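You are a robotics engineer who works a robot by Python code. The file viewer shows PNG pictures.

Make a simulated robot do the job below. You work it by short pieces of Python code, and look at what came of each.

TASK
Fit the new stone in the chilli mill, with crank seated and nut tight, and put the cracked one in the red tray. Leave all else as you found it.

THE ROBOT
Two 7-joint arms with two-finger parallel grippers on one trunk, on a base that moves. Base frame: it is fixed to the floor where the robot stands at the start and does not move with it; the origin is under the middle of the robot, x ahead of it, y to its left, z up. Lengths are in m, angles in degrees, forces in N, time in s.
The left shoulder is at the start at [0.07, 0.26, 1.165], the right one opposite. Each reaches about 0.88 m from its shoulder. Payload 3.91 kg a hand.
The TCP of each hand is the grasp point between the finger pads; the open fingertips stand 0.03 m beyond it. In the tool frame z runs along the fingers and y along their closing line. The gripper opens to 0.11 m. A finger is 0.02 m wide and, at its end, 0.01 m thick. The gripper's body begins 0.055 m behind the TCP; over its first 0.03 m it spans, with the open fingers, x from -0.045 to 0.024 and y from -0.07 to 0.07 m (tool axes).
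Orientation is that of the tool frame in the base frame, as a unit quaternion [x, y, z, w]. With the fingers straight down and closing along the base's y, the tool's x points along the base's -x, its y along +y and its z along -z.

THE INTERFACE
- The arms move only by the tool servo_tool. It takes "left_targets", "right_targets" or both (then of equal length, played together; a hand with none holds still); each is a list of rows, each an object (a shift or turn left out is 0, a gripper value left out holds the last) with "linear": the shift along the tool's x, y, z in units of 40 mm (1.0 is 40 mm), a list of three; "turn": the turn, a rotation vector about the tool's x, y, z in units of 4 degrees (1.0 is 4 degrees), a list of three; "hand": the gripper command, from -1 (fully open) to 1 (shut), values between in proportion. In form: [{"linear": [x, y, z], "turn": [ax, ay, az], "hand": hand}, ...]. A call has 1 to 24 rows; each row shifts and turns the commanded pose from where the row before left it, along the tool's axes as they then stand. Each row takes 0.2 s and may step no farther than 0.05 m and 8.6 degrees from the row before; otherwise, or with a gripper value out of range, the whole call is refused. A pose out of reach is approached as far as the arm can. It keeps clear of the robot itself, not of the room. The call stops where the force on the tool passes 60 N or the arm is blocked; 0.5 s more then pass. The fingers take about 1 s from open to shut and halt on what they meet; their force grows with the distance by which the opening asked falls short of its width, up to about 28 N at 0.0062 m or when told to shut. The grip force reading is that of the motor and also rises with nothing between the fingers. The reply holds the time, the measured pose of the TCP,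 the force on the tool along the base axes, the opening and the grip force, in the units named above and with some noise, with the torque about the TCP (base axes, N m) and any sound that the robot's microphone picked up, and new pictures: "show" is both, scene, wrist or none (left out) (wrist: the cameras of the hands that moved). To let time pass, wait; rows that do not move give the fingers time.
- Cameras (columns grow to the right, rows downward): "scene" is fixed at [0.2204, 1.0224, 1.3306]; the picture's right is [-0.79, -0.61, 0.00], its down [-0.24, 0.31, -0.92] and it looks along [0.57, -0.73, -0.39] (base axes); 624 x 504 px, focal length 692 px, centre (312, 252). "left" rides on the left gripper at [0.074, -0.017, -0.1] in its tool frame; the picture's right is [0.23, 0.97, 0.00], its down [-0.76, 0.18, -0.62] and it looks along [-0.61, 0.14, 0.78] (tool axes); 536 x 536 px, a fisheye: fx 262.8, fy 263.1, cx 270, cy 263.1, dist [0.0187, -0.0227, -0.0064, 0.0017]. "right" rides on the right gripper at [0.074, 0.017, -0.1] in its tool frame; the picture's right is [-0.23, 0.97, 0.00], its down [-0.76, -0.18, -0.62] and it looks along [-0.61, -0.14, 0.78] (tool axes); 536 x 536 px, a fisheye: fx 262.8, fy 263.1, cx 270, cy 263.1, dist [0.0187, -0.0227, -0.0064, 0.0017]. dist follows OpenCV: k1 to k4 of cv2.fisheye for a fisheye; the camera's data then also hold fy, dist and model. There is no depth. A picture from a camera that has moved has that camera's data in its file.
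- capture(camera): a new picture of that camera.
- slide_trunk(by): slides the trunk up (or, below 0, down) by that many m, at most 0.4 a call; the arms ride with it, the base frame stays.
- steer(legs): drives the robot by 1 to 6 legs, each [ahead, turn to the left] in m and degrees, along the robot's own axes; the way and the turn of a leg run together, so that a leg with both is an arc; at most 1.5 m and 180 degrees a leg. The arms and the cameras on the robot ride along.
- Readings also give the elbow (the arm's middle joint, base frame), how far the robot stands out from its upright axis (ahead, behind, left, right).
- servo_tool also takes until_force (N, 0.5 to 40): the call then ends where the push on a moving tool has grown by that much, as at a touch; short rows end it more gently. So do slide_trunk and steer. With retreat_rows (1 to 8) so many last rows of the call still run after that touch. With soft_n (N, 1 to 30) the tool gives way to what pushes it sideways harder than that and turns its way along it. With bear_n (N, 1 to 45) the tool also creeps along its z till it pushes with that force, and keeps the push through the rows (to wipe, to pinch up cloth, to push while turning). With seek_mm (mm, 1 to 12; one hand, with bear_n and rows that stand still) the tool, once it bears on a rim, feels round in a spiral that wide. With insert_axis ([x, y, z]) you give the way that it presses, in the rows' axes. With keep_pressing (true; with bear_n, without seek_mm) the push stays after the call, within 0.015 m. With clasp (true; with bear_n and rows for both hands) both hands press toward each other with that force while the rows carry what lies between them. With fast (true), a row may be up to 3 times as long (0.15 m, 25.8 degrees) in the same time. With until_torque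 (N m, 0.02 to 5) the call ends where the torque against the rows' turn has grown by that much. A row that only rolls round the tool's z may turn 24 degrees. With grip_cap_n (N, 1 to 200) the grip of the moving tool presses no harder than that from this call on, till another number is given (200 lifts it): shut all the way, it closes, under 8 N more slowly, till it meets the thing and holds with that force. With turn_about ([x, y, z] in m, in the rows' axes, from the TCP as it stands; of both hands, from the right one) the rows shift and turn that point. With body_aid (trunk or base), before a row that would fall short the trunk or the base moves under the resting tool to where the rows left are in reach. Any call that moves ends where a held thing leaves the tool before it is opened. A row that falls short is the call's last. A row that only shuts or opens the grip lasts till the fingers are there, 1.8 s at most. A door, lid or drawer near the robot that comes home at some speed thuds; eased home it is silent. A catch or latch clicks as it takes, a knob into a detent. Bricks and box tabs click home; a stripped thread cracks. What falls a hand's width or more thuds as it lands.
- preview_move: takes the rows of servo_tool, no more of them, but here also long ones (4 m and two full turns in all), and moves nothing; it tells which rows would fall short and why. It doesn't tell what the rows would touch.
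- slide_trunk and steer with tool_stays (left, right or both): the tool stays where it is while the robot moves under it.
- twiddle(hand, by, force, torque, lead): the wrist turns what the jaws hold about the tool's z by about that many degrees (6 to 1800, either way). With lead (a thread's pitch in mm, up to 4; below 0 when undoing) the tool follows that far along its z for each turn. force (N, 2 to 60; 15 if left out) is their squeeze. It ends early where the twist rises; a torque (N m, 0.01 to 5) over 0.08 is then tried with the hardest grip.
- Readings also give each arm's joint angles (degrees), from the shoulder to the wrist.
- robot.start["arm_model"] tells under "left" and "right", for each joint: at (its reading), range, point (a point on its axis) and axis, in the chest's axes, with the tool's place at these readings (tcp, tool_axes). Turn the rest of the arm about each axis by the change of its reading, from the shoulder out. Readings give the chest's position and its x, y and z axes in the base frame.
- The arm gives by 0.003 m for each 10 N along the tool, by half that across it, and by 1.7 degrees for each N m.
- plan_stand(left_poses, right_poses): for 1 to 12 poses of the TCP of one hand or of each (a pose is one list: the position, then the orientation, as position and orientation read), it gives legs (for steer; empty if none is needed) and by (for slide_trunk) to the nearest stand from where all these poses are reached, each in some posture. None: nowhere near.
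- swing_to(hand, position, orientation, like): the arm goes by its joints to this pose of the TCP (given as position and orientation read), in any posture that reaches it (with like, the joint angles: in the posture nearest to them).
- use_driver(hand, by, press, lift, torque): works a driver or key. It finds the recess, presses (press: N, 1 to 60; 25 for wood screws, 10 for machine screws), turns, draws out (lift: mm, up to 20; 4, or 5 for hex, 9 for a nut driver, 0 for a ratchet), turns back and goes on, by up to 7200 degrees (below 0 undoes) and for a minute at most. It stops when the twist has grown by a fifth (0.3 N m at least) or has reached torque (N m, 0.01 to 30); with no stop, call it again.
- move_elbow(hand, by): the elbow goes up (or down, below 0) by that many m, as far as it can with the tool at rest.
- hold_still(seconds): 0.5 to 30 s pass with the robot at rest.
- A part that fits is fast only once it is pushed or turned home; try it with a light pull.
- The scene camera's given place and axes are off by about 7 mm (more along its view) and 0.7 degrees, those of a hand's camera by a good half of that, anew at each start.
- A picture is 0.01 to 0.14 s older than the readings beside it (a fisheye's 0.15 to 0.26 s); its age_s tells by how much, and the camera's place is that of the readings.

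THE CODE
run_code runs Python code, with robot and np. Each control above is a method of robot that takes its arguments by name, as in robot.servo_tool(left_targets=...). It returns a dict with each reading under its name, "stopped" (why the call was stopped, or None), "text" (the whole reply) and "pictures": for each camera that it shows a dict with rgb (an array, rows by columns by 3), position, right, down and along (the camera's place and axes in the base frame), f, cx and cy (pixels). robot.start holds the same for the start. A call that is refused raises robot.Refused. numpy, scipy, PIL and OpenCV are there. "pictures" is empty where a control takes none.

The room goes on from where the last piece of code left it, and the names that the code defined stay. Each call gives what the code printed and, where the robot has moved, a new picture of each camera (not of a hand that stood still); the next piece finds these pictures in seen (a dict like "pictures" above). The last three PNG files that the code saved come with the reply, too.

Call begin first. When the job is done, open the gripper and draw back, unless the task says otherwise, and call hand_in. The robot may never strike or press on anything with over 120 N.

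Request:
begin()

```text
The code runs in /workdir/runs/start0.
t: 0.0
left_position: [0.4021, 0.4888, 1.1124]
left_orientation: [0.0, 1.0, 0.0, 0.0]
left_ft_force: [-0.1, -0.4, -0.5]
left_moment: [-0.01, 0.0, -0.02]
left_grip_width: 0.11
left_gripper_force: 0.0
left_joint angles: [-13.3, 132.1, 15.2, 111.9, -70.2, 36.3, 129.2]
left_elbow: [0.1625, 0.5354, 1.4102]
right_position: [0.312, 0.0504, 1.0827]
right_orientation: [-0.001, 1.0, 0.0, 0.0]
right_ft_force: [1.2, 0.3, 0.7]
right_moment: [0.01, 0.0, -0.01]
right_grip_width: 0.1099
right_gripper_force: 0.1
right_joint angles: [118.6, -7.7, -78.2, 115.3, -83.6, 28.7, -142.4]
right_elbow: [0.3935, -0.1767, 1.3464]
trunk travel left (down, up): [-0.675, 0.265]
robot x, y, heading: [0.0008, 0.0022, -0.0]
stands out: [0.476, 0.284, 0.619, 0.324]
chest position: [-0.0002, -0.0, 1.1656]
chest axes: [[1.0, 0.0, -0.0001], [0.0, 1.0, -0.0002], [0.0001, 0.0002, 1.0]]
at 0 s; pictures: scene, right, left
```

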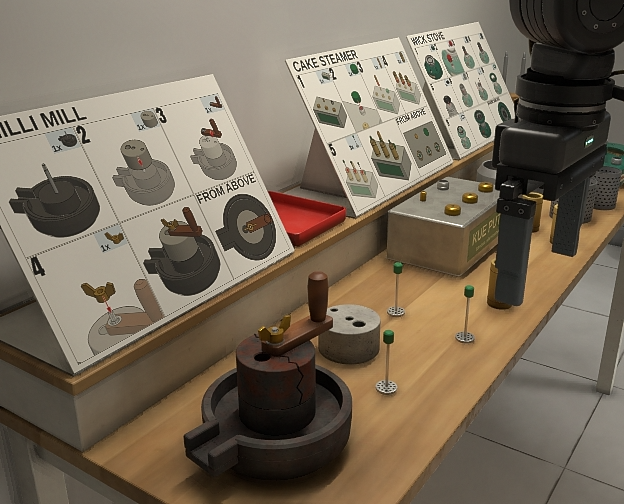

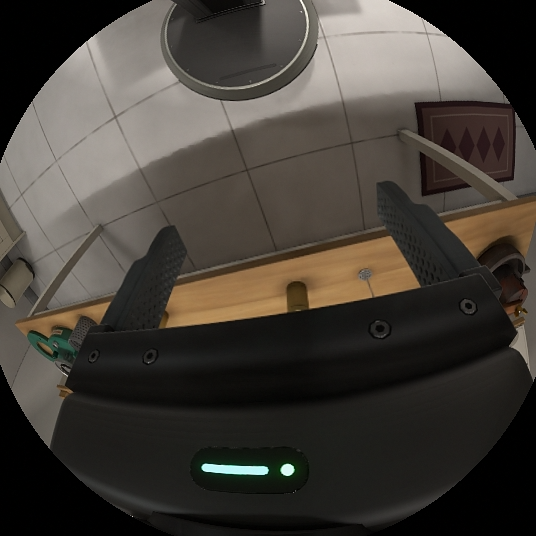

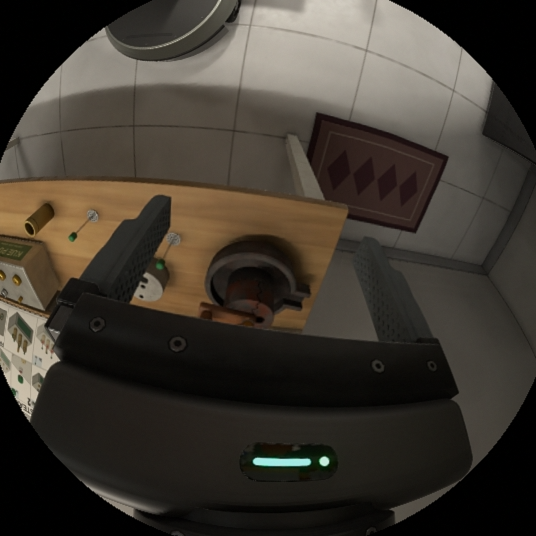

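```python
from PIL import Image
import cv2, json
print(robot.start.keys())
p=robot.start['pictures']
for k in p: print(k,{a:b for a,b in p[k].items() if a!='rgb'})
print(robot.start['arm_model'])
def crop(pic,box,s,name):
    im=Image.fromarray(pic['rgb'].astype(np.uint8)).crop(box)
    im=im.resize((int(im.width*s),int(im.height*s)),Image.BICUBIC); im.save(name)
crop(p['scene'],(0,70,310,380),3.5,'a.png')
crop(p['scene'],(170,250,430,490),4,'b.png')
```

```text
dict_keys(['stopped', 'text', 't', 'left_position', 'left_orientation', 'left_ft_force', 'left_moment', 'left_grip_width', 'left_gripper_force', 'left_joint angles', 'left_elbow', 'right_position', 'right_orientation', 'right_ft_force', 'right_moment', 'right_grip_width', 'right_gripper_force', 'right_joint angles', 'right_elbow', 'trunk travel left (down, up)', 'robot x, y, heading', 'stands out', 'chest position', 'chest axes', 'pictures', 'arm_model'])
scene {'position': array([0.2204, 1.0224, 1.3306]), 'right': array([-0.7888, -0.6146,  0.    ]), 'down': array([-0.2394,  0.3073, -0.921 ]), 'along': array([ 0.5661, -0.7265, -0.3895]), 'f': 692.4, 'cx': 312.0, 'cy': 252.0, 'age_s': 0.036}
right {'position': array([0.2386, 0.0676, 1.1841]), 'right': array([0.2273, 0.9739, 0.0013]), 'down': array([ 0.7616, -0.1786,  0.623 ]), 'along': array([ 0.6069, -0.1406, -0.7822]), 'f': 262.8, 'cx': 270.0, 'cy': 263.1, 'fy': 263.1, 'dist': array([ 0.0187, -0.0227, -0.0064,  0.0017]), 'model': 'fisheye', 'age_s': 0.191}
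left {'position': array([0.3282, 0.4707, 1.2125]), 'right': array([-0.226 ,  0.9741,  0.0016]), 'down': array([0.7612, 0.1756, 0.6243]), 'along': array([ 0.6078,  0.1423, -0.7812]), 'f': 262.8, 'cx': 270.0, 'cy': 263.1, 'fy': 263.1, 'dist': array([ 0.0187, -0.0227, -0.0064,  0.0017]), 'model': 'fisheye', 'age_s': 0.22}
{'left': {'at': [-13.3, 132.06, 15.22, 111.86, -70.2, 36.29, 129.2], 'range': [[-66.0, 170.0], [-23.0, 147.0], [-147.0, 147.0], [2.0, 144.0], [-84.0, 84.0], [-115.0, 115.0], [-172.0, 172.0]], 'point': [[0.0698, 0.1875, 0.0001], [0.0698, 0.2599, 0.0001], [0.0873, 0.3441, 0.0742], [0.1586, 0.5353, 0.2459], [0.373, 0.4526, 0.201], [0.4021, 0.4882, 0.1386], [0.4022, 0.4883, 0.0836]], 'axis': [[0.0, -1.0, -0.0002], [0.9732, 0.0001, -0.2299], [-0.154, -0.7423, -0.6521], [0.0908, 0.6466, -0.7574], [-0.5094, -0.6234, -0.5932], [-0.7744, 0.6326, 0.0001], [-0.001, -0.0013, 1.0]], 'slides': [False, False, False, False, False, False, False], 'tcp': [0.4023, 0.4885, -0.0514], 'tool_axes': [[-1.0, 0.0008, -0.001], [0.0008, 1.0, 0.0013], [0.001, 0.0013, -1.0]]}, 'right': {'at': [118.64, -7.69, -78.15, 115.32, -83.65, 28.66, -142.38], 'range': [[-66.0, 170.0], [-23.0, 147.0], [-147.0, 147.0], [2.0, 144.0], [-84.0, 84.0], [-115.0, 115.0], [-172.0, 172.0]], 'point': [[0.0698, -0.1881, 0.0], [0.0698, -0.2604, 0.0], [0.1686, -0.2453, 0.054], [0.3923, -0.1798, 0.1835], [0.2828, 0.027, 0.1759], [0.3123, 0.0497, 0.1079], [0.3123, 0.0497, 0.0529]], 'axis': [[0.0, -1.0, -0.0002], [0.4795, 0.0002, -0.8776], [0.8697, 0.1336, 0.4752], [-0.4452, -0.2036, 0.872], [0.695, 0.5355, 0.4799], [-0.6105, 0.792, 0.0002], [0.0001, 0.0003, -1.0]], 'slides': [False, False, False, False, False, False, False], 'tcp': [0.3123, 0.0498, -0.0821], 'tool_axes': [[-1.0, 0.0, -0.0001], [0.0, 1.0, 0.0003],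 [0.0001, 0.0003, -1.0]]}}
at 0 s; pictures: a.png, b.png
```

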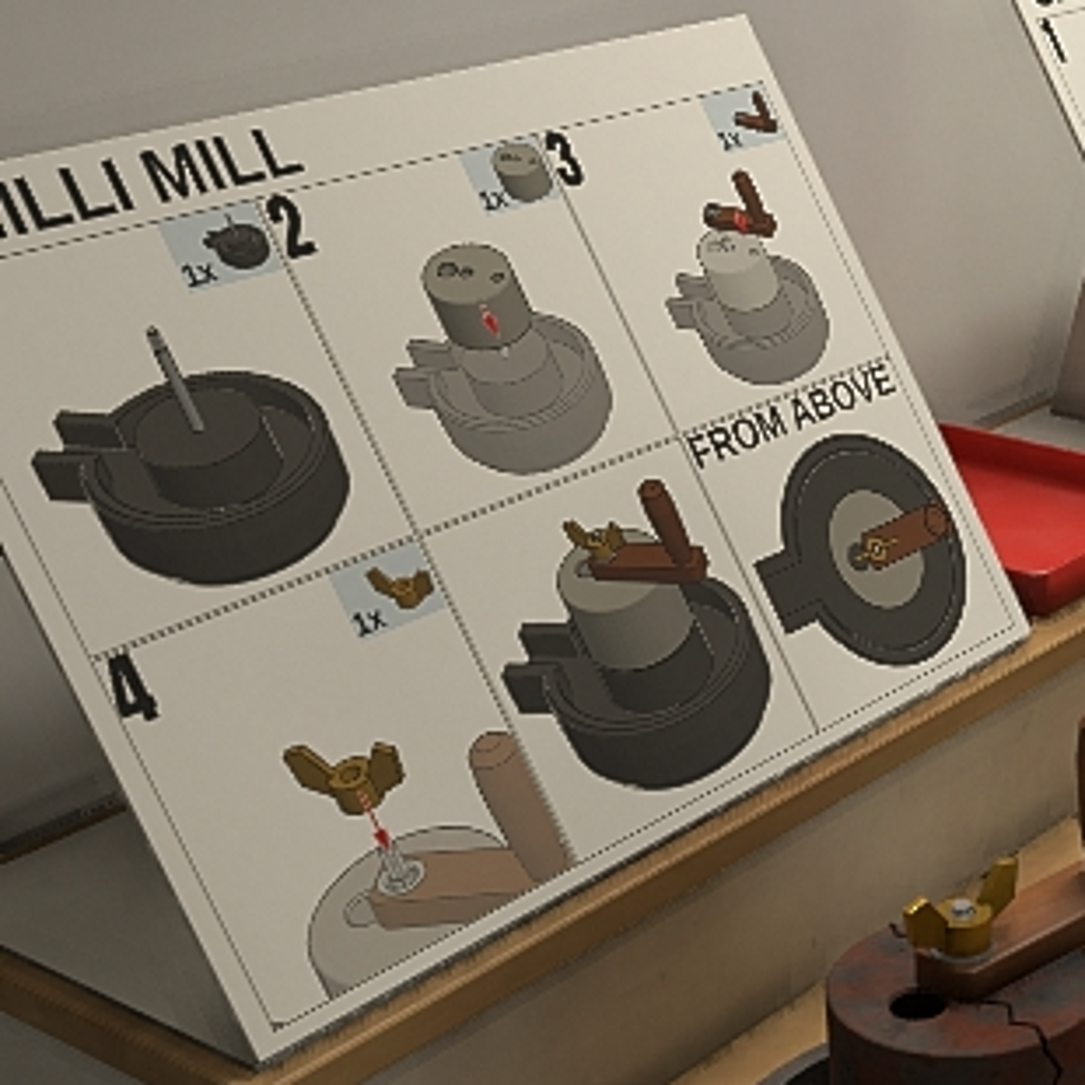

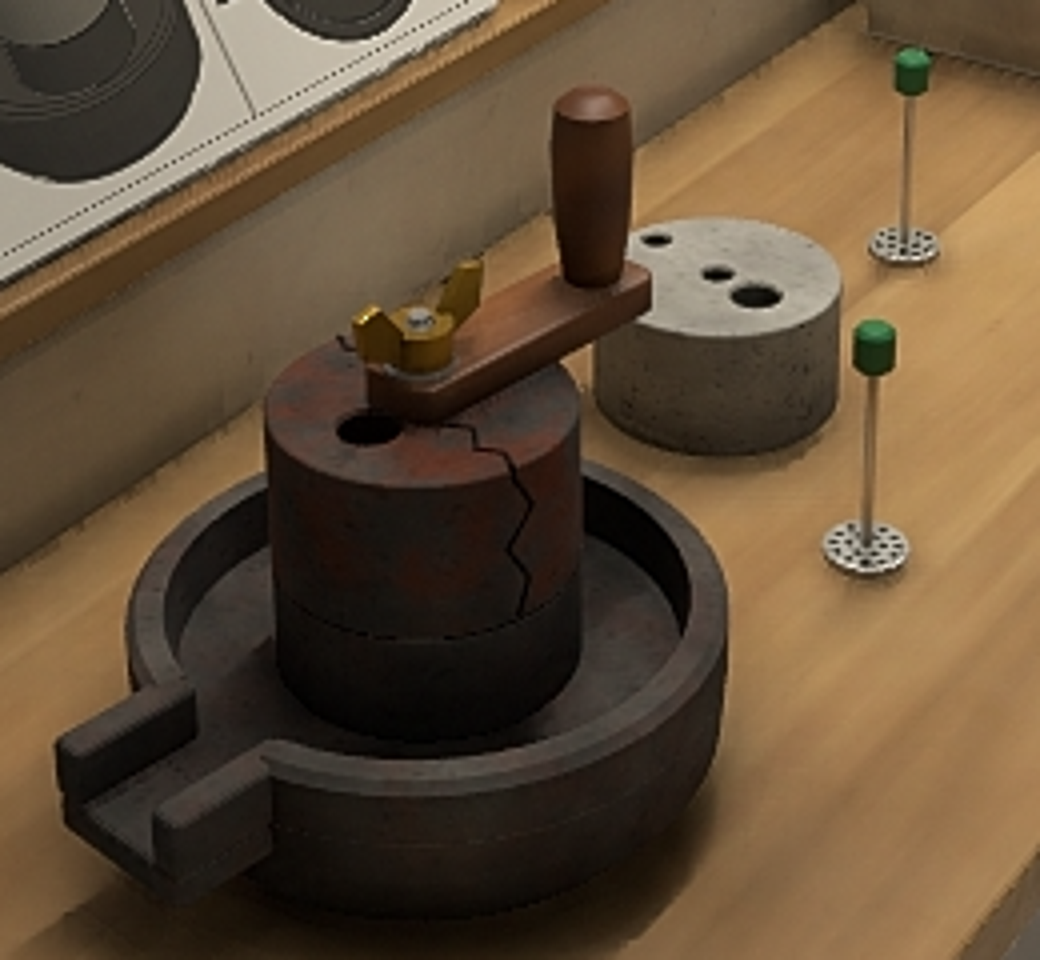

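```python
from scipy.spatial.transform import Rotation as Rot
np.set_printoptions(precision=4,suppress=True)
def ray(pic,u,v):
    if pic.get('model')=='fisheye':
        K=np.array([[pic['f'],0,pic['cx']],[0,pic['fy'],pic['cy']],[0,0,1.]])
        x=(u-pic['cx'])/pic['f']; y=(v-pic['cy'])/pic['fy']; td=np.hypot(x,y); k=pic['dist']; th=td
        for i in range(20):
            th=th-(th*(1+k[0]*th**2+k[1]*th**4+k[2]*th**6+k[3]*th**8)-td)/(1+3*k[0]*th**2+5*k[1]*th**4+7*k[2]*th**6+9*k[3]*th**8)
        s=np.sin(th)/max(td,1e-9); d=np.array([x*s,y*s,np.cos(th)])
    else:
        d=np.array([(u-pic['cx'])/pic['f'],(v-pic['cy'])/pic['f'],1.])
    w=d[0]*np.array(pic['right'])+d[1]*np.array(pic['down'])+d[2]*np.array(pic['along'])
    return np.array(pic['position']),w/np.linalg.norm(w)
def proj(pic,P):
    P=np.atleast_2d(P)-np.array(pic['position'])
    x=P@np.array(pic['right']);y=P@np.array(pic['down']);z=P@np.array(pic['along'])
    if pic.get('model')=='fisheye':
        r=np.hypot(x,y);th=np.arctan2(r,z);k=pic['dist']
        td=th*(1+k[0]*th**2+k[1]*th**4+k[2]*th**6+k[3]*th**8)
        return np.c_[pic['cx']+pic['f']*td*x/np.maximum(r,1e-12),pic['cy']+pic['fy']*td*y/np.maximum(r,1e-12)]
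    return np.c_[pic['cx']+pic['f']*x/z,pic['cy']+pic['f']*y/z]
def tri(obs):
    A=np.zeros((3,3));b=np.zeros(3);R=[ray(*o) for o in obs]
    for o,d in R:
        M=np.eye(3)-np.outer(d,d);A+=M;b+=M@o
    P=np.linalg.solve(A,b)
    return P,np.array([np.linalg.norm(np.cross(P-o,d)) for o,d in R])
def onz(pic,u,v,z):
    o,d=ray(pic,u,v);return o+d*(z-o[2])/d[2]
S=p['scene'];L=p['left'];Rr=p['right']
print(tri([(S,388,337),(L,160,265)]))
print(tri([(S,386.5,386.5),(L,174,239)]))
print(tri([(S,469,291),(L,73,237)]))
print(tri([(S,465.5,337),(L,93,216),(Rr,365,274)]))
print(tri([(S,262.5,357),(L,260,320)]))
crop(L,(120,200,340,350),4.5,'a.png')
```

```text
(array([0.6228, 0.3507, 0.8866]), array([0.0035, 0.0035]))
(array([0.6191, 0.3539, 0.8138]), array([0.0027, 0.0027]))
(array([0.5929, 0.1811, 0.8946]), array([0.0025, 0.0025]))
(array([0.5952, 0.1756, 0.8149]), array([0.0033, 0.0044, 0.0013]))
(array([0.6722, 0.534 , 0.9264]), array([0.0027, 0.0027]))
at 0 s; pictures: a.png
```

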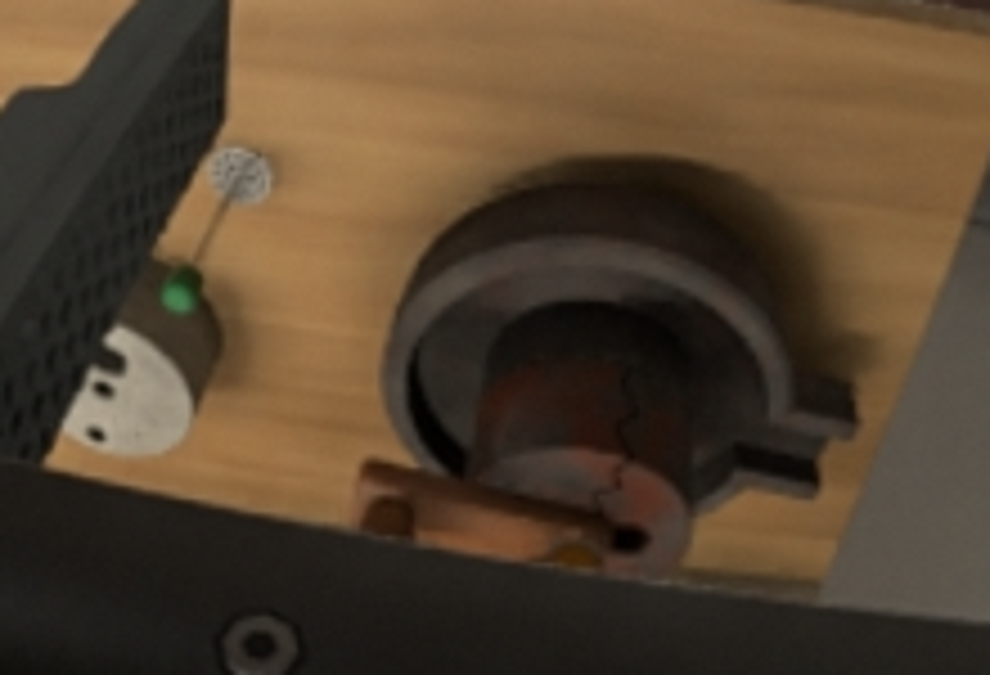

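```python
zt=0.812
for n,(u,v) in dict(edge1=(405,503),edge2=(520,352),edge3=(600,245),back1=(85,455),back2=(385,250),corner=(0,411),left1=(140,503),stonebot=(349,363),mill_front=(280,478)).items(): print(n,onz(S,u,v,zt))
for uv in [(347,207),(250,190),(100,180),(305,330)]: print(uv,onz(L,*uv,zt))
print('newstone centre hole',tri([(S,349.3,318.3),(L,120+104/4.5,200+388/4.5)]))
print('newstone small hole',tri([(S,334,310),(L,120+96/4.5,200+433/4.5)]))
for z in (0.88,0.9,0.92):
  print(z,[onz(S,*uv,z) for uv in [(345,213),(297,243),(277,195)]], onz(S,75,378,z),onz(S,380,213,z))
crop(S,(230,150,430,300),5,'a.png')
```

```text
edge1 [0.4881 0.5222 0.812 ]
edge2 [0.5128 0.1621 0.812 ]
edge3 [ 0.5484 -0.3215  0.812 ]
back1 [0.8137 0.6804 0.812 ]
back2 [ 0.8688 -0.0396  0.812 ]
corner [0.9682 0.6954 0.812 ]
left1 [0.7045 0.6909 0.812 ]
stonebot [0.6892 0.3368 0.812 ]
mill_front [0.6145 0.5732 0.812 ]
(347, 207) [0.489  0.6454 0.812 ]
(250, 190) [0.4986 0.4774 0.812 ]
(100, 180) [0.5217 0.2005 0.812 ]
(305, 330) [0.8309 0.679  0.812 ]
newstone centre hole (array([0.7172, 0.2993, 0.8587]), array([0.0015, 0.0015]))
newstone small hole (array([0.7501, 0.2912, 0.858 ]), array([0.0014, 0.0014]))
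0.88 [array([ 0.9438, -0.0094,  0.88  ]), array([0.9202, 0.1664, 0.88  ]), array([ 1.1192, -0.0129,  0.88  ])] [0.8614 0.6502 0.88  ] [ 0.8905 -0.0509  0.88  ]
0.9 [array([0.9116, 0.0364, 0.9   ]), array([0.8891, 0.2044, 0.9   ]), array([1.0793, 0.033 , 0.9   ])] [0.833  0.6667 0.9   ] [ 0.8608 -0.0032  0.9   ]
0.92 [array([0.8795, 0.0822, 0.92  ]), array([0.8581, 0.2424, 0.92  ]), array([1.0394, 0.079 , 0.92  ])] [0.8045 0.6832 0.92  ] [0.831  0.0444 0.92  ]
at 0 s; pictures: a.png
```

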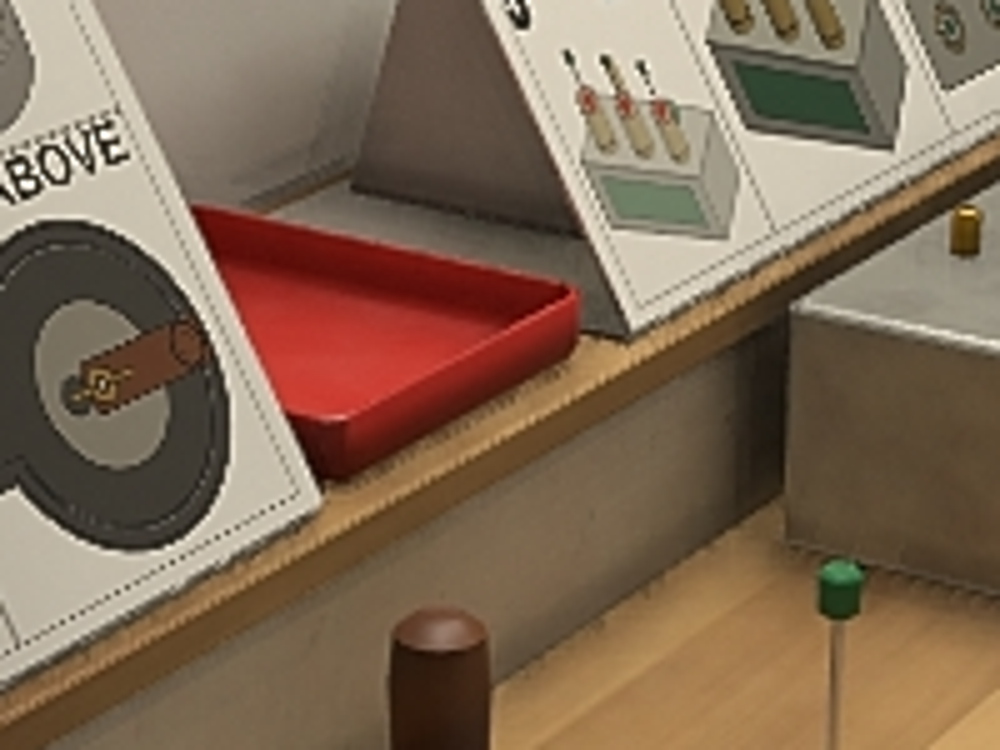

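```python
R0=Rot.from_quat([0,1,0,0])
def ori(yaw=0,pitch=0):
    # yaw about base z; pitch>0 leans the fingers forward (away from camera side)
    return Rot.from_euler('z',yaw,degrees=True)*Rot.from_euler('y',-pitch,degrees=True)*R0
last=robot.start
def upd(r,quiet=False,hand='left'):
    global last
    last=r
    if not quiet: rep(hand)
    return r
def yawof(R):
    x=R.apply([-1,0,0]);return np.degrees(np.arctan2(x[1],x[0]))
def rep(hand='left'):
    r=last;R=Rot.from_quat(r[hand+'_orientation'])
    print(f"t={r['t']} stop={r['stopped']} pos={np.array(r[hand+'_position'])} yaw={yawof(R):.1f} z={R.apply([0,0,1])} F={r[hand+'_ft_force']} M={r[hand+'_moment']} w={r[hand+'_grip_width']} gf={r[hand+'_gripper_force']} q={r[hand+'_joint angles']}")
    for l in r['text'].split('\n'):
        if not any(l.startswith(a) for a in ('left_','right_','t:','trunk travel','robot x','stands out','chest ')): print('   |',l)
def cur(hand='left'):
    return np.array(last[hand+'_position']),Rot.from_quat(last[hand+'_orientation'])
def mkrows(P0,Ra,P1,Rb,step=0.03,astep=7,n=None,grip=None):
    P1=np.array(P1,float);dv=(Ra.inv()*Rb).as_rotvec()
    if n is None: n=max(1,int(np.ceil(max(np.linalg.norm(P1-P0)/step,np.degrees(np.linalg.norm(dv))/astep))))
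    rows=[]
    for i in range(n):
        Ri=Ra*Rot.from_rotvec(dv*i/n)
        row={'linear':(Ri.inv().apply((P1-P0)/n)/0.04).tolist(),'turn':(np.degrees(dv/n)/4).tolist()}
        if grip is not None: row['hand']=grip
        rows.append(row)
    return rows
def go(P=None,R=None,hand='left',step=0.03,astep=7,grip=None,quiet=False,**kw):
    P0,Ra=cur(hand)
    if P is None:P=P0
    if R is None:R=Ra
    rows=mkrows(P0,Ra,P,R,step,astep,grip=grip)
    for i in range(0,len(rows),24):
        r=upd(robot.servo_tool(**{hand+'_targets':rows[i:i+24]},**kw),True)
        if r['stopped']:break
    if not quiet or r['stopped']: rep(hand)
    return r
def prev(P,R,hand='left'):
    P0,Ra=cur(hand)
    r=robot.preview_move(**{hand+'_targets':mkrows(P0,Ra,P,R,n=12)});print(r['text']);return r
def gval(w): return float(np.clip(1-2*w/0.11,-1,1))
def ps(P,R): return list(P)+R.as_quat().tolist()
for poses in ([ps([0.675,0.51,0.96],ori(0)),ps([0.675,0.51,1.1],ori(0)),ps([0.717,0.3,0.86],ori(0))],
              [ps([0.675,0.51,0.96],ori(0)),ps([0.675,0.51,1.1],ori(0)),ps([0.717,0.3,0.86],ori(0)),ps([0.93,0.17,0.97],ori(0))]):
    print(robot.plan_stand(left_poses=poses)['text'])
```

```text
legs: [[0.15, 0.0]]
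by: 0.0
legs: [[0.0, -14.0], [0.3092, 0.0], [0.0, 14.0]]
by: 0.0
at 0 s; pictures: scene
```

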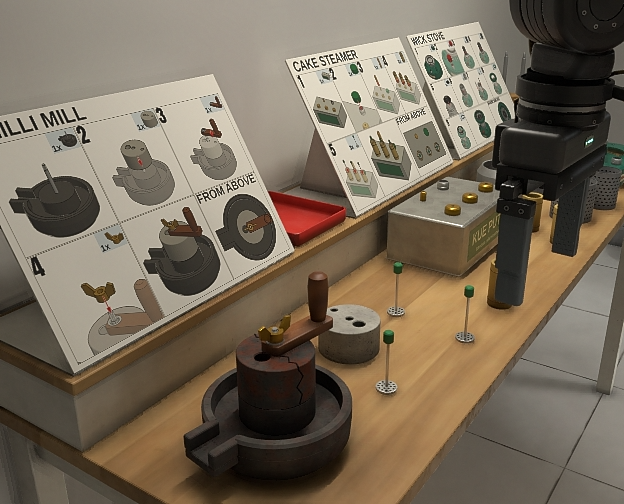

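```python
upd(robot.steer(legs=[[0.2,0]]))
print(last['robot x, y, heading'],last['stands out'],last['right_position'])
```

```text
t=2.0 stop=None pos=[0.6047 0.4901 1.1115] yaw=0.0 z=[-0.002  0.    -1.   ] F=[-0.8, -0.2, -0.9] M=[0.01, 0.03, -0.03] w=0.11 gf=0.0 q=[-13.3, 132.1, 15.2, 111.9, -70.2, 36.3, 129.2]
[0.2038, 0.0013, -0.0] [0.478, 0.284, 0.619, 0.324] [0.5149, 0.0501, 1.0822]
at 2 s; pictures: scene, right, left
```

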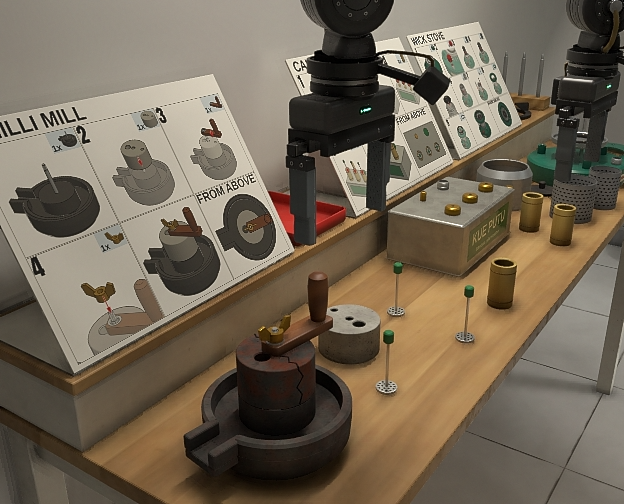

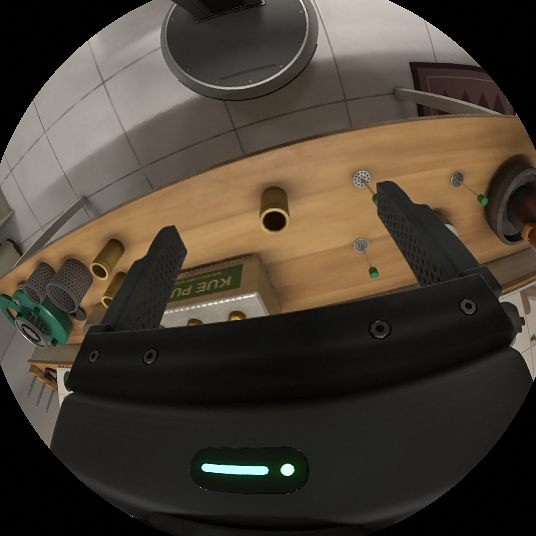

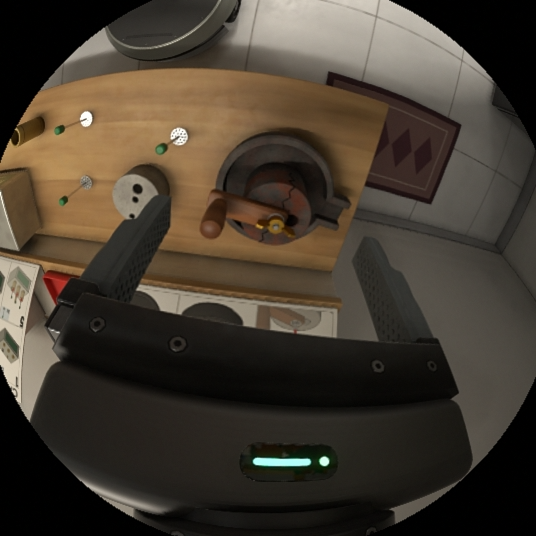

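```python
L1=seen['left'];S1=seen['scene']
print('handle top',tri([(S1,318,275),(L1,210,230)]))
print('spindle top',tri([(S1,275,329.5),(L1,275.5,228)]))
crop(L1,(190,120,360,260),6,'a.png')
```

```text
handle top (array([0.6675, 0.4427, 0.9943]), array([0.0039, 0.0039]))
spindle top (array([0.6765, 0.5109, 0.9497]), array([0.0047, 0.0047]))
at 2 s; pictures: a.png
```

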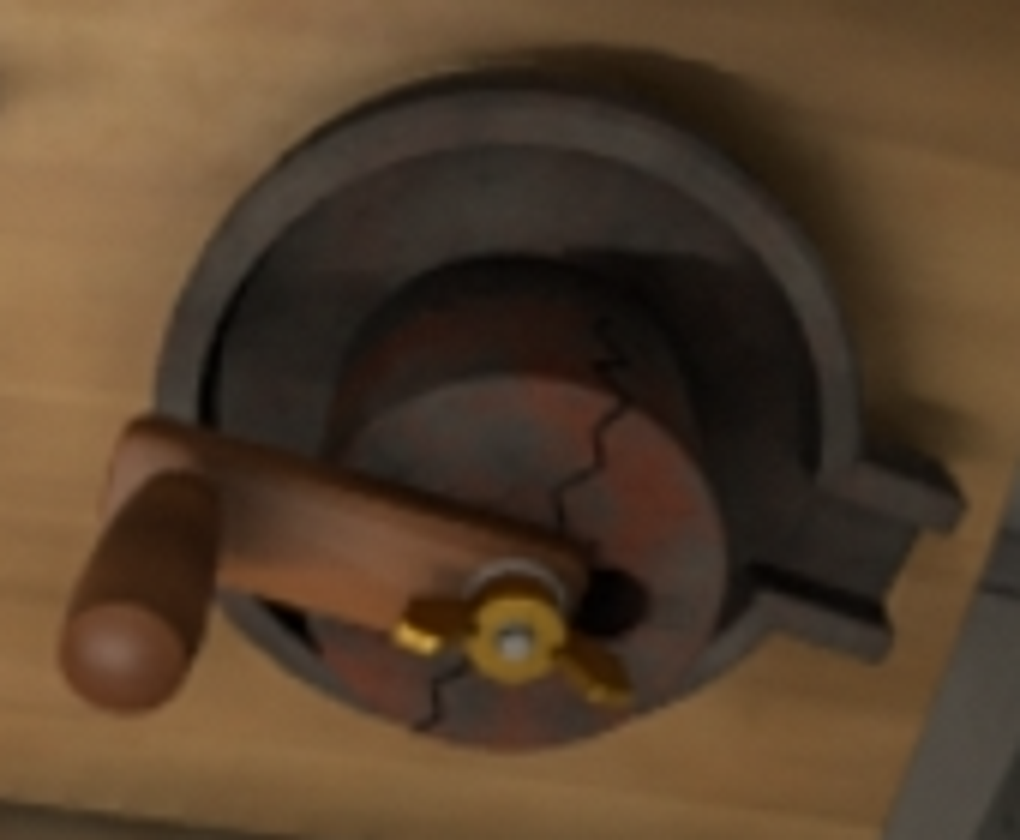

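```python
views=[]
def snap(hand='left'):
    upd(robot.hold_still(seconds=0.5),True)
    r=robot.capture(camera=hand)
    pic=dict(r['pictures'][hand]);pic['tcp'],pic['R']=cur(hand);return pic
def zoom(pic,P,half=50,s=6):
    u,v=proj(pic,P)[0];u0=int(round(u))-half;v0=int(round(v))-half
    im=Image.fromarray(pic['rgb'].astype(np.uint8)).crop((u0,v0,u0+2*half,v0+2*half)).resize((2*half*s,2*half*s),Image.BICUBIC)
    return im,(u0,v0)
def sheet(ims,name,cols=2):
    w,h=ims[0].size;rows=(len(ims)+cols-1)//cols
    o=Image.new('RGB',(w*cols,h*rows))
    for i,im in enumerate(ims):o.paste(im,((i%cols)*w,(i//cols)*h))
    o.save(name)
SP=np.array([0.676,0.511,0.95])
for yw in (0,-60,-120,-180):
    go([0.676,0.511,1.055],ori(yw))
    views.append(snap())
zs=[zoom(v,SP,45,6) for v in views];print([z[1] for z in zs]);sheet([z[0] for z in zs],'a.png')
```

```text
t=3.4 stop=None pos=[0.6759 0.5093 1.0565] yaw=-0.1 z=[ 0.  0. -1.] F=[-0.4, 0.3, 0.3] M=[-0.03, -0.04, -0.02] w=0.11 gf=0.1 q=[-30.4, 134.4, 16.8, 98.4, -62.1, 33.6, 125.5]
   | left joints allow a turn about the tool's z of: [300.0, -50.0]
t=6.1 stop=None pos=[0.6742 0.5113 1.0565] yaw=-60.0 z=[ 0.0045 -0.0003 -1.    ] F=[0.7, -0.6, -0.6] M=[-0.03, 0.02, -0.01] w=0.11 gf=0.1 q=[-29.0, 136.5, 12.1, 99.1, -57.0, 34.7, 67.2]
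   | left joints allow a turn about the tool's z of: [240.0, -110.0]
t=8.8 stop=None pos=[0.6757 0.5112 1.0542] yaw=-120.1 z=[-0.0037  0.0025 -1.    ] F=[-0.6, -0.1, -0.5] M=[-0.03, -0.02, -0.01] w=0.11 gf=0.1 q=[-29.5, 137.6, 11.0, 98.9, -55.4, 35.3, 7.6]
   | left joints allow a turn about the tool's z of: [180.0, -170.0]
t=11.5 stop=None pos=[0.6753 0.5097 1.0555] yaw=179.8 z=[ 0.002 -0.006 -1.   ] F=[0.2, 0.0, -0.3] M=[-0.01, -0.02, -0.01] w=0.11 gf=0.1 q=[-29.5, 136.5, 12.5, 98.5, -57.2, 35.2, -53.3]
   | left joints allow a turn about the tool's z of: [120.0, -230.0]
[(227, 135), (227, 134), (224, 133), (224, 135)]
at 12 s; pictures: scene, left, a.png
```

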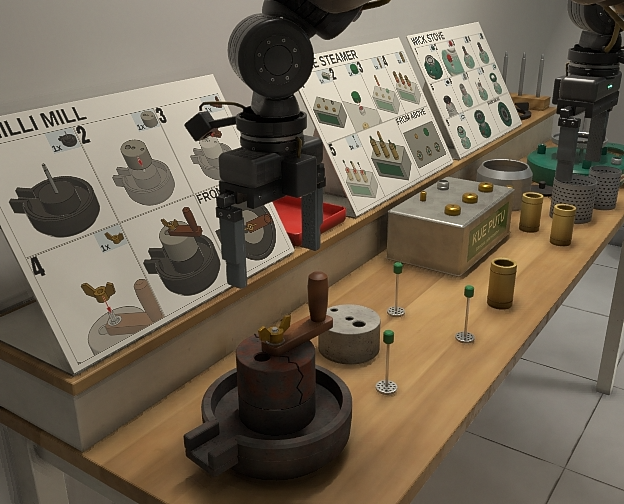

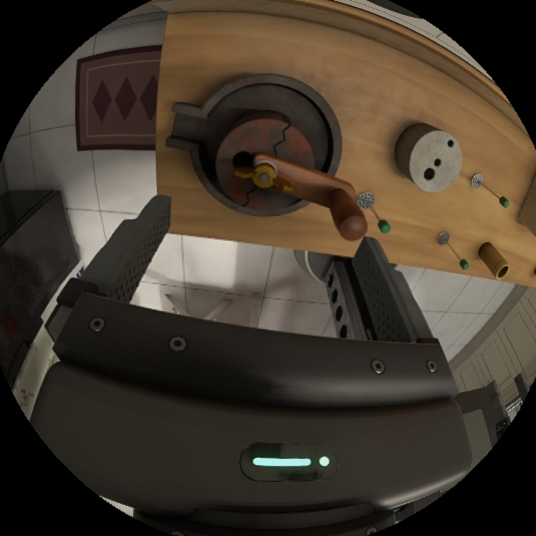

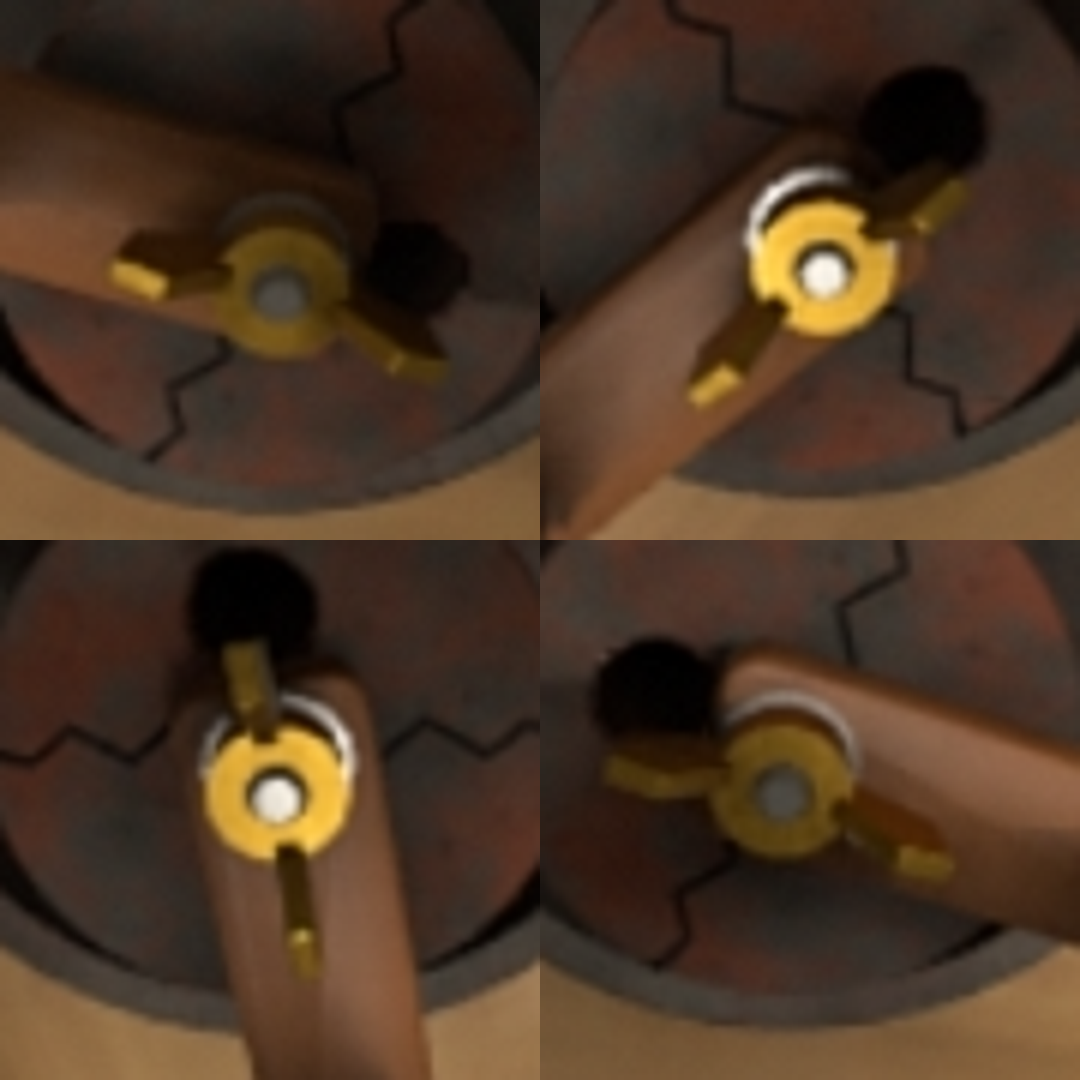

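```python
NS=np.array([0.717,0.30,0.858])
go([0.70,0.30,1.055],ori(-180),quiet=True)
for P,yw in (([0.70,0.29,0.98],-180),([0.71,0.30,0.98],-90),([0.717,0.30,0.98],0)):
    go(P,ori(yw))
    views.append(snap())
zs=[zoom(v,NS,45,6) for v in views[3:]];print([z[1] for z in zs]);sheet([z[0] for z in zs],'a.png')
sheet([Image.fromarray(v['rgb']) for v in views[:6]],'b.png',3)
```

```text
t=15.2 stop=None pos=[0.7016 0.2895 0.9794] yaw=180.0 z=[ 0.     0.002 -1.   ] F=[-0.3, 0.2, -0.8] M=[-0.01, 0.03, -0.01] w=0.11 gf=0.1 q=[-53.4, 146.8, 46.2, 111.5, -59.4, 20.2, -17.8]
   | left joints allow a turn about the tool's z of: [150.0, -190.0]
t=18.7 stop=None pos=[0.7127 0.2997 0.9807] yaw=-89.8 z=[-0.0028 -0.0028 -1.    ] F=[0.2, 0.5, -1.1] M=[0.0, 0.01, 0.0] w=0.11 gf=0.1 q=[-58.2, 143.6, 54.0, 107.7, -67.3, 19.3, 67.4]
   | left joints allow a turn about the tool's z of: [240.0, -100.0]
t=22.3 stop=None pos=[0.7162 0.3002 0.9792] yaw=0.2 z=[ 0.  0. -1.] F=[0.6, 0.1, 0.0] M=[-0.02, -0.03, 0.0] w=0.11 gf=0.1 q=[-58.4, 143.9, 53.9, 106.7, -67.3, 19.5, 156.7]
   | left joints allow a turn about the tool's z of: [330.0, -10.0]
[(388, 127), (216, 108), (230, 128), (226, 129)]
at 23 s; pictures: scene, left, a.png, b.png
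```

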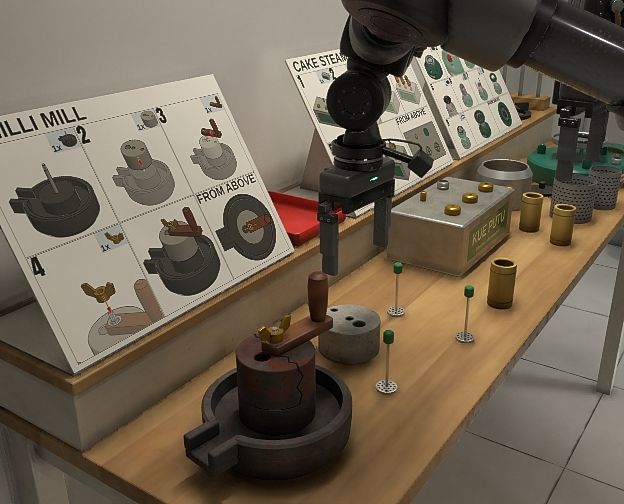

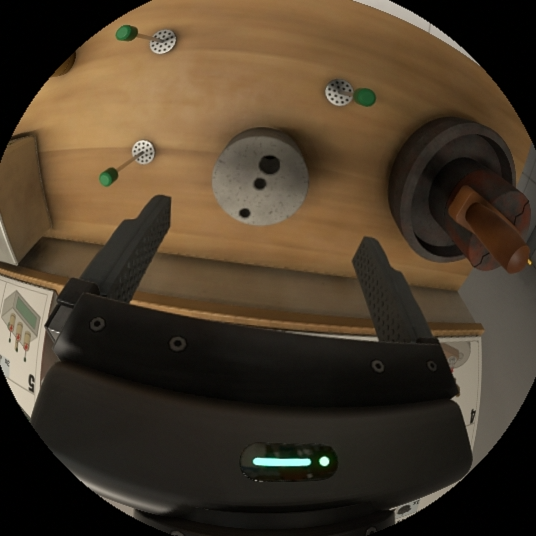

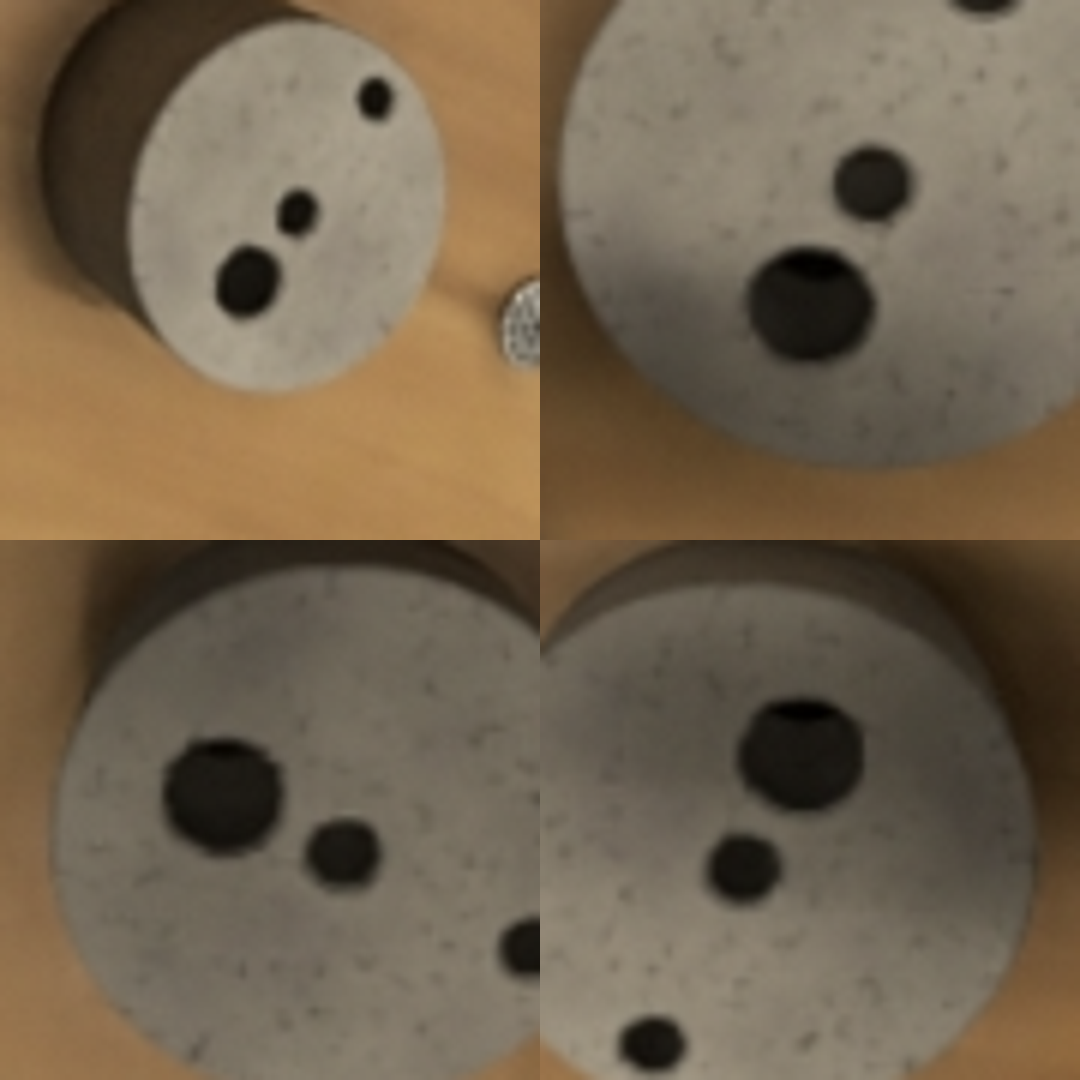

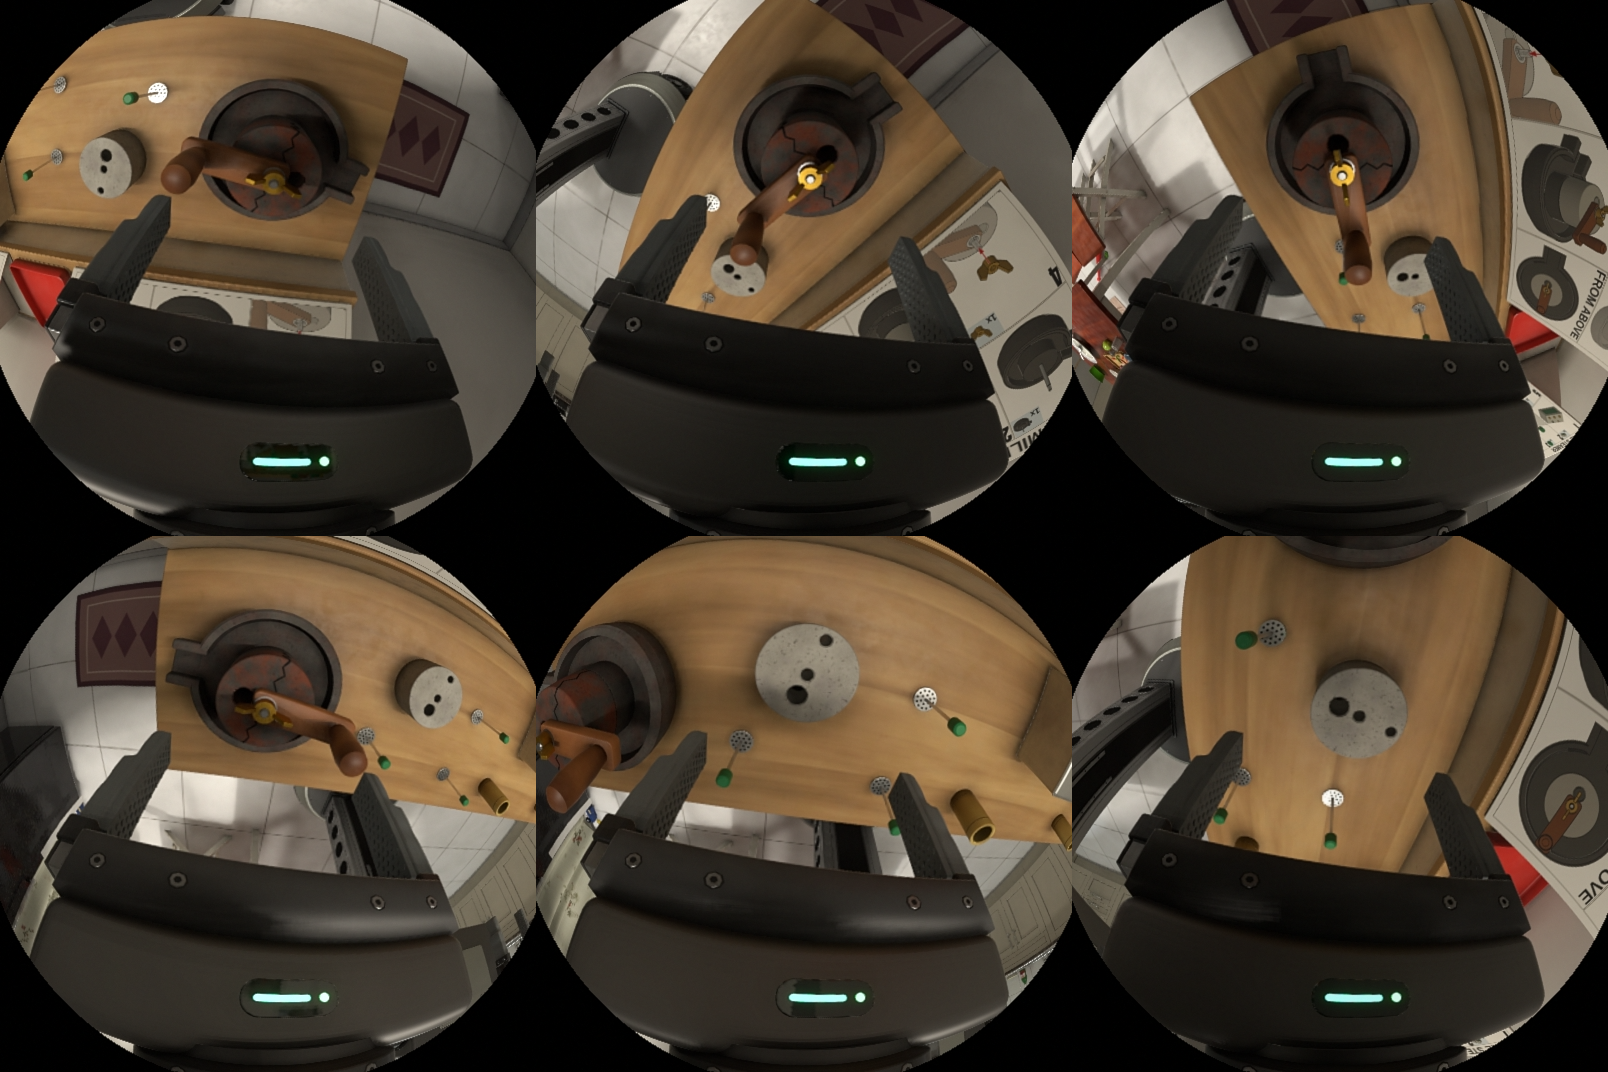

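```python
from scipy.optimize import least_squares
from scipy import ndimage as ndi
def darkc(pic,u,v,r=16):
    g=pic['rgb'].astype(float).mean(2);u0=int(round(u));v0=int(round(v))
    w=g[v0-r:v0+r+1,u0-r:u0+r+1];w4=ndi.zoom(w,4,order=1,grid_mode=True,mode='nearest')
    lo=np.median(w[r-1:r+2,r-1:r+2]);hi=np.percentile(w,70)
    lab,n=ndi.label(w4<(lo+hi)/2);l=lab[4*r+2,4*r+2];ys,xs=np.nonzero(lab==l)
    return (u0-r+(xs.mean()+.5)/4-.5,v0-r+(ys.mean()+.5)/4-.5),np.sqrt(len(xs)/16/np.pi)
obs=[]
for i,(o,(x,y)) in enumerate(zip([(227,135),(227,134),(224,133),(224,135)],[(279,296),(283,274),(275,258),(242,257)])):
    obs.append((i,'sp',(o[0]+x/6-.5,o[1]+y/6-.5)))
H={0:dict(big=(106,155),c=(104,168),sm=(100,190)),1:dict(big=(192,268),c=(201,276),sm=(215,290)),2:dict(big=(331,277),c=(342,276)),
   3:dict(big=(429,174),c=(437,162),sm=(450,143)),4:dict(big=(261,159),c=(271,138),sm=(290,104)),5:dict(big=(267,170),c=(287,180),sm=(319,196)),6:dict(big=(269,165),c=(260,184),sm=(244,213))}
for i in H:
    for k,uv in H[i].items():
        c,rr=darkc(views[i],*uv,r=16 if i>3 else 9);obs.append((i,k,c));print(i,k,np.round(c,1),round(rr,1))
D={0:dict(d1=(157.5,93),d2=(56,157),d3=(60,85)),3:dict(d1=(365.5,199.5),d2=(477,180.5),d3=(443,238)),4:dict(d1=(205,205),d2=(388.5,162.5),d3=(344,250)),5:dict(d1=(200,96.5),d2=(260.5,262)),6:dict(d1=(339,92),d2=(143,152),d3=(163,41))}
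for i in D:
    for k,uv in D[i].items(): obs.append((i,k,(uv[0]-.3,uv[1]-.3)))
def corr(pic,c):
    q=dict(pic);B=np.c_[pic['right'],pic['down'],pic['along']]
    B2=B@Rot.from_rotvec(c[3:6]).as_matrix()
    q['position']=np.array(pic['position'])+B@c[:3];q['right'],q['down'],q['along']=B2.T;return q
names=sorted(set(o[1] for o in obs))
X0=np.array([tri([(views[i],*uv) for i,k,uv in obs if k==n])[0] for n in names])
def res(x):
    c=x[:6];X=x[6:].reshape(-1,3);r=[]
    for i,k,uv in obs: r+=list((proj(corr(views[i],c),X[names.index(k)])[0]-uv)*(0.6 if k[0]=='d' else 1))
    return np.r_[r,c[:3]/0.004*.5,c[3:]/0.007*.5]
sol=least_squares(res,np.r_[np.zeros(6),X0.ravel()]);CL=sol.x[:6]
print(CL,np.degrees(CL[3:]),np.sqrt(np.mean(sol.fun**2)),np.sqrt(np.mean(res(np.r_[np.zeros(6),X0.ravel()])**2)))
PT=dict(zip(names,sol.x[6:].reshape(-1,3)))
for n,a in zip(names,X0):print(n,PT[n],a)
print(sol.fun.round(1))
```

```text
0 big [105.8 155.1] 5.9
0 c [103.4 168.7] 3.5
0 sm [100.4 189.9] 3.0
1 big [192.3 268.2] 4.9
1 c [201.  276.5] 2.9
1 sm [214.9 289.4] 2.4
2 big [330.2 276.7] 4.8
2 c [342.9 276. ] 2.9
3 big [428.8 173.6] 5.7
3 c [437.1 162.1] 3.6
3 sm [450.1 143. ] 3.2
4 big [260.5 158.8] 10.3
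4 c [271.  138.3] 6.6
4 sm [289.8 104. ] 6.5
5 big [266.7 170.2] 10.1
5 c [286.8 179.9] 6.1
5 sm [318.4 195.5] 5.3
6 big [269.2 164.2] 10.1
6 c [259.5 183.2] 6.1
6 sm [244.3 212.6] 5.0
[ 0.0014 -0.0015  0.0008 -0.0037 -0.0013  0.0022] [-0.2135 -0.0747  0.1264] 0.3452208416867743 0.7859814729388163
big [0.7105 0.2983 0.8507] [0.7102 0.2982 0.8512]
c [0.7304 0.2936 0.8508] [0.7301 0.2934 0.8513]
d1 [0.6301 0.3497 0.8039] [0.6298 0.3495 0.8047]
d2 [0.733  0.159  0.8045] [0.7334 0.1583 0.8048]
d3 [0.6068 0.1669 0.8051] [0.6075 0.1664 0.8057]
sm [0.7636 0.2855 0.8503] [0.7634 0.2854 0.8508]
sp [0.6782 0.5136 0.9507] [0.6776 0.5135 0.9518]
[ 0.4 -0.1  0.7  0.2 -0.3 -0.8  1.4  0.7 -0.2  0.1 -0.1  0.1 -0.   0.2
  0.4  0.3  0.4  0.3  0.4  0.1 -0.4 -0.6 -0.3 -0.6  0.3  0.5  0.2  0.4
  0.1  0.3 -0.1 -0.7 -0.1 -0.3 -0.1 -0.5 -0.8  0.1 -0.6 -0.  -0.6  0.
  0.   0.2 -0.2  0.2 -0.  -0.1  0.3  0.   0.3  0.  -0.2 -0.2  0.2  0.3
 -0.2  0.2 -0.1  0.3 -0.  -0.4  0.1 -0.1 -0.1 -0.2 -0.5 -0.  -0.1  0.1
 -0.2  0.3 -0.   0.1 -0.1  0.1  0.2 -0.2  0.1 -0.3 -0.1  0.2]
at 23 s; pictures: none, as the robot has not moved
```

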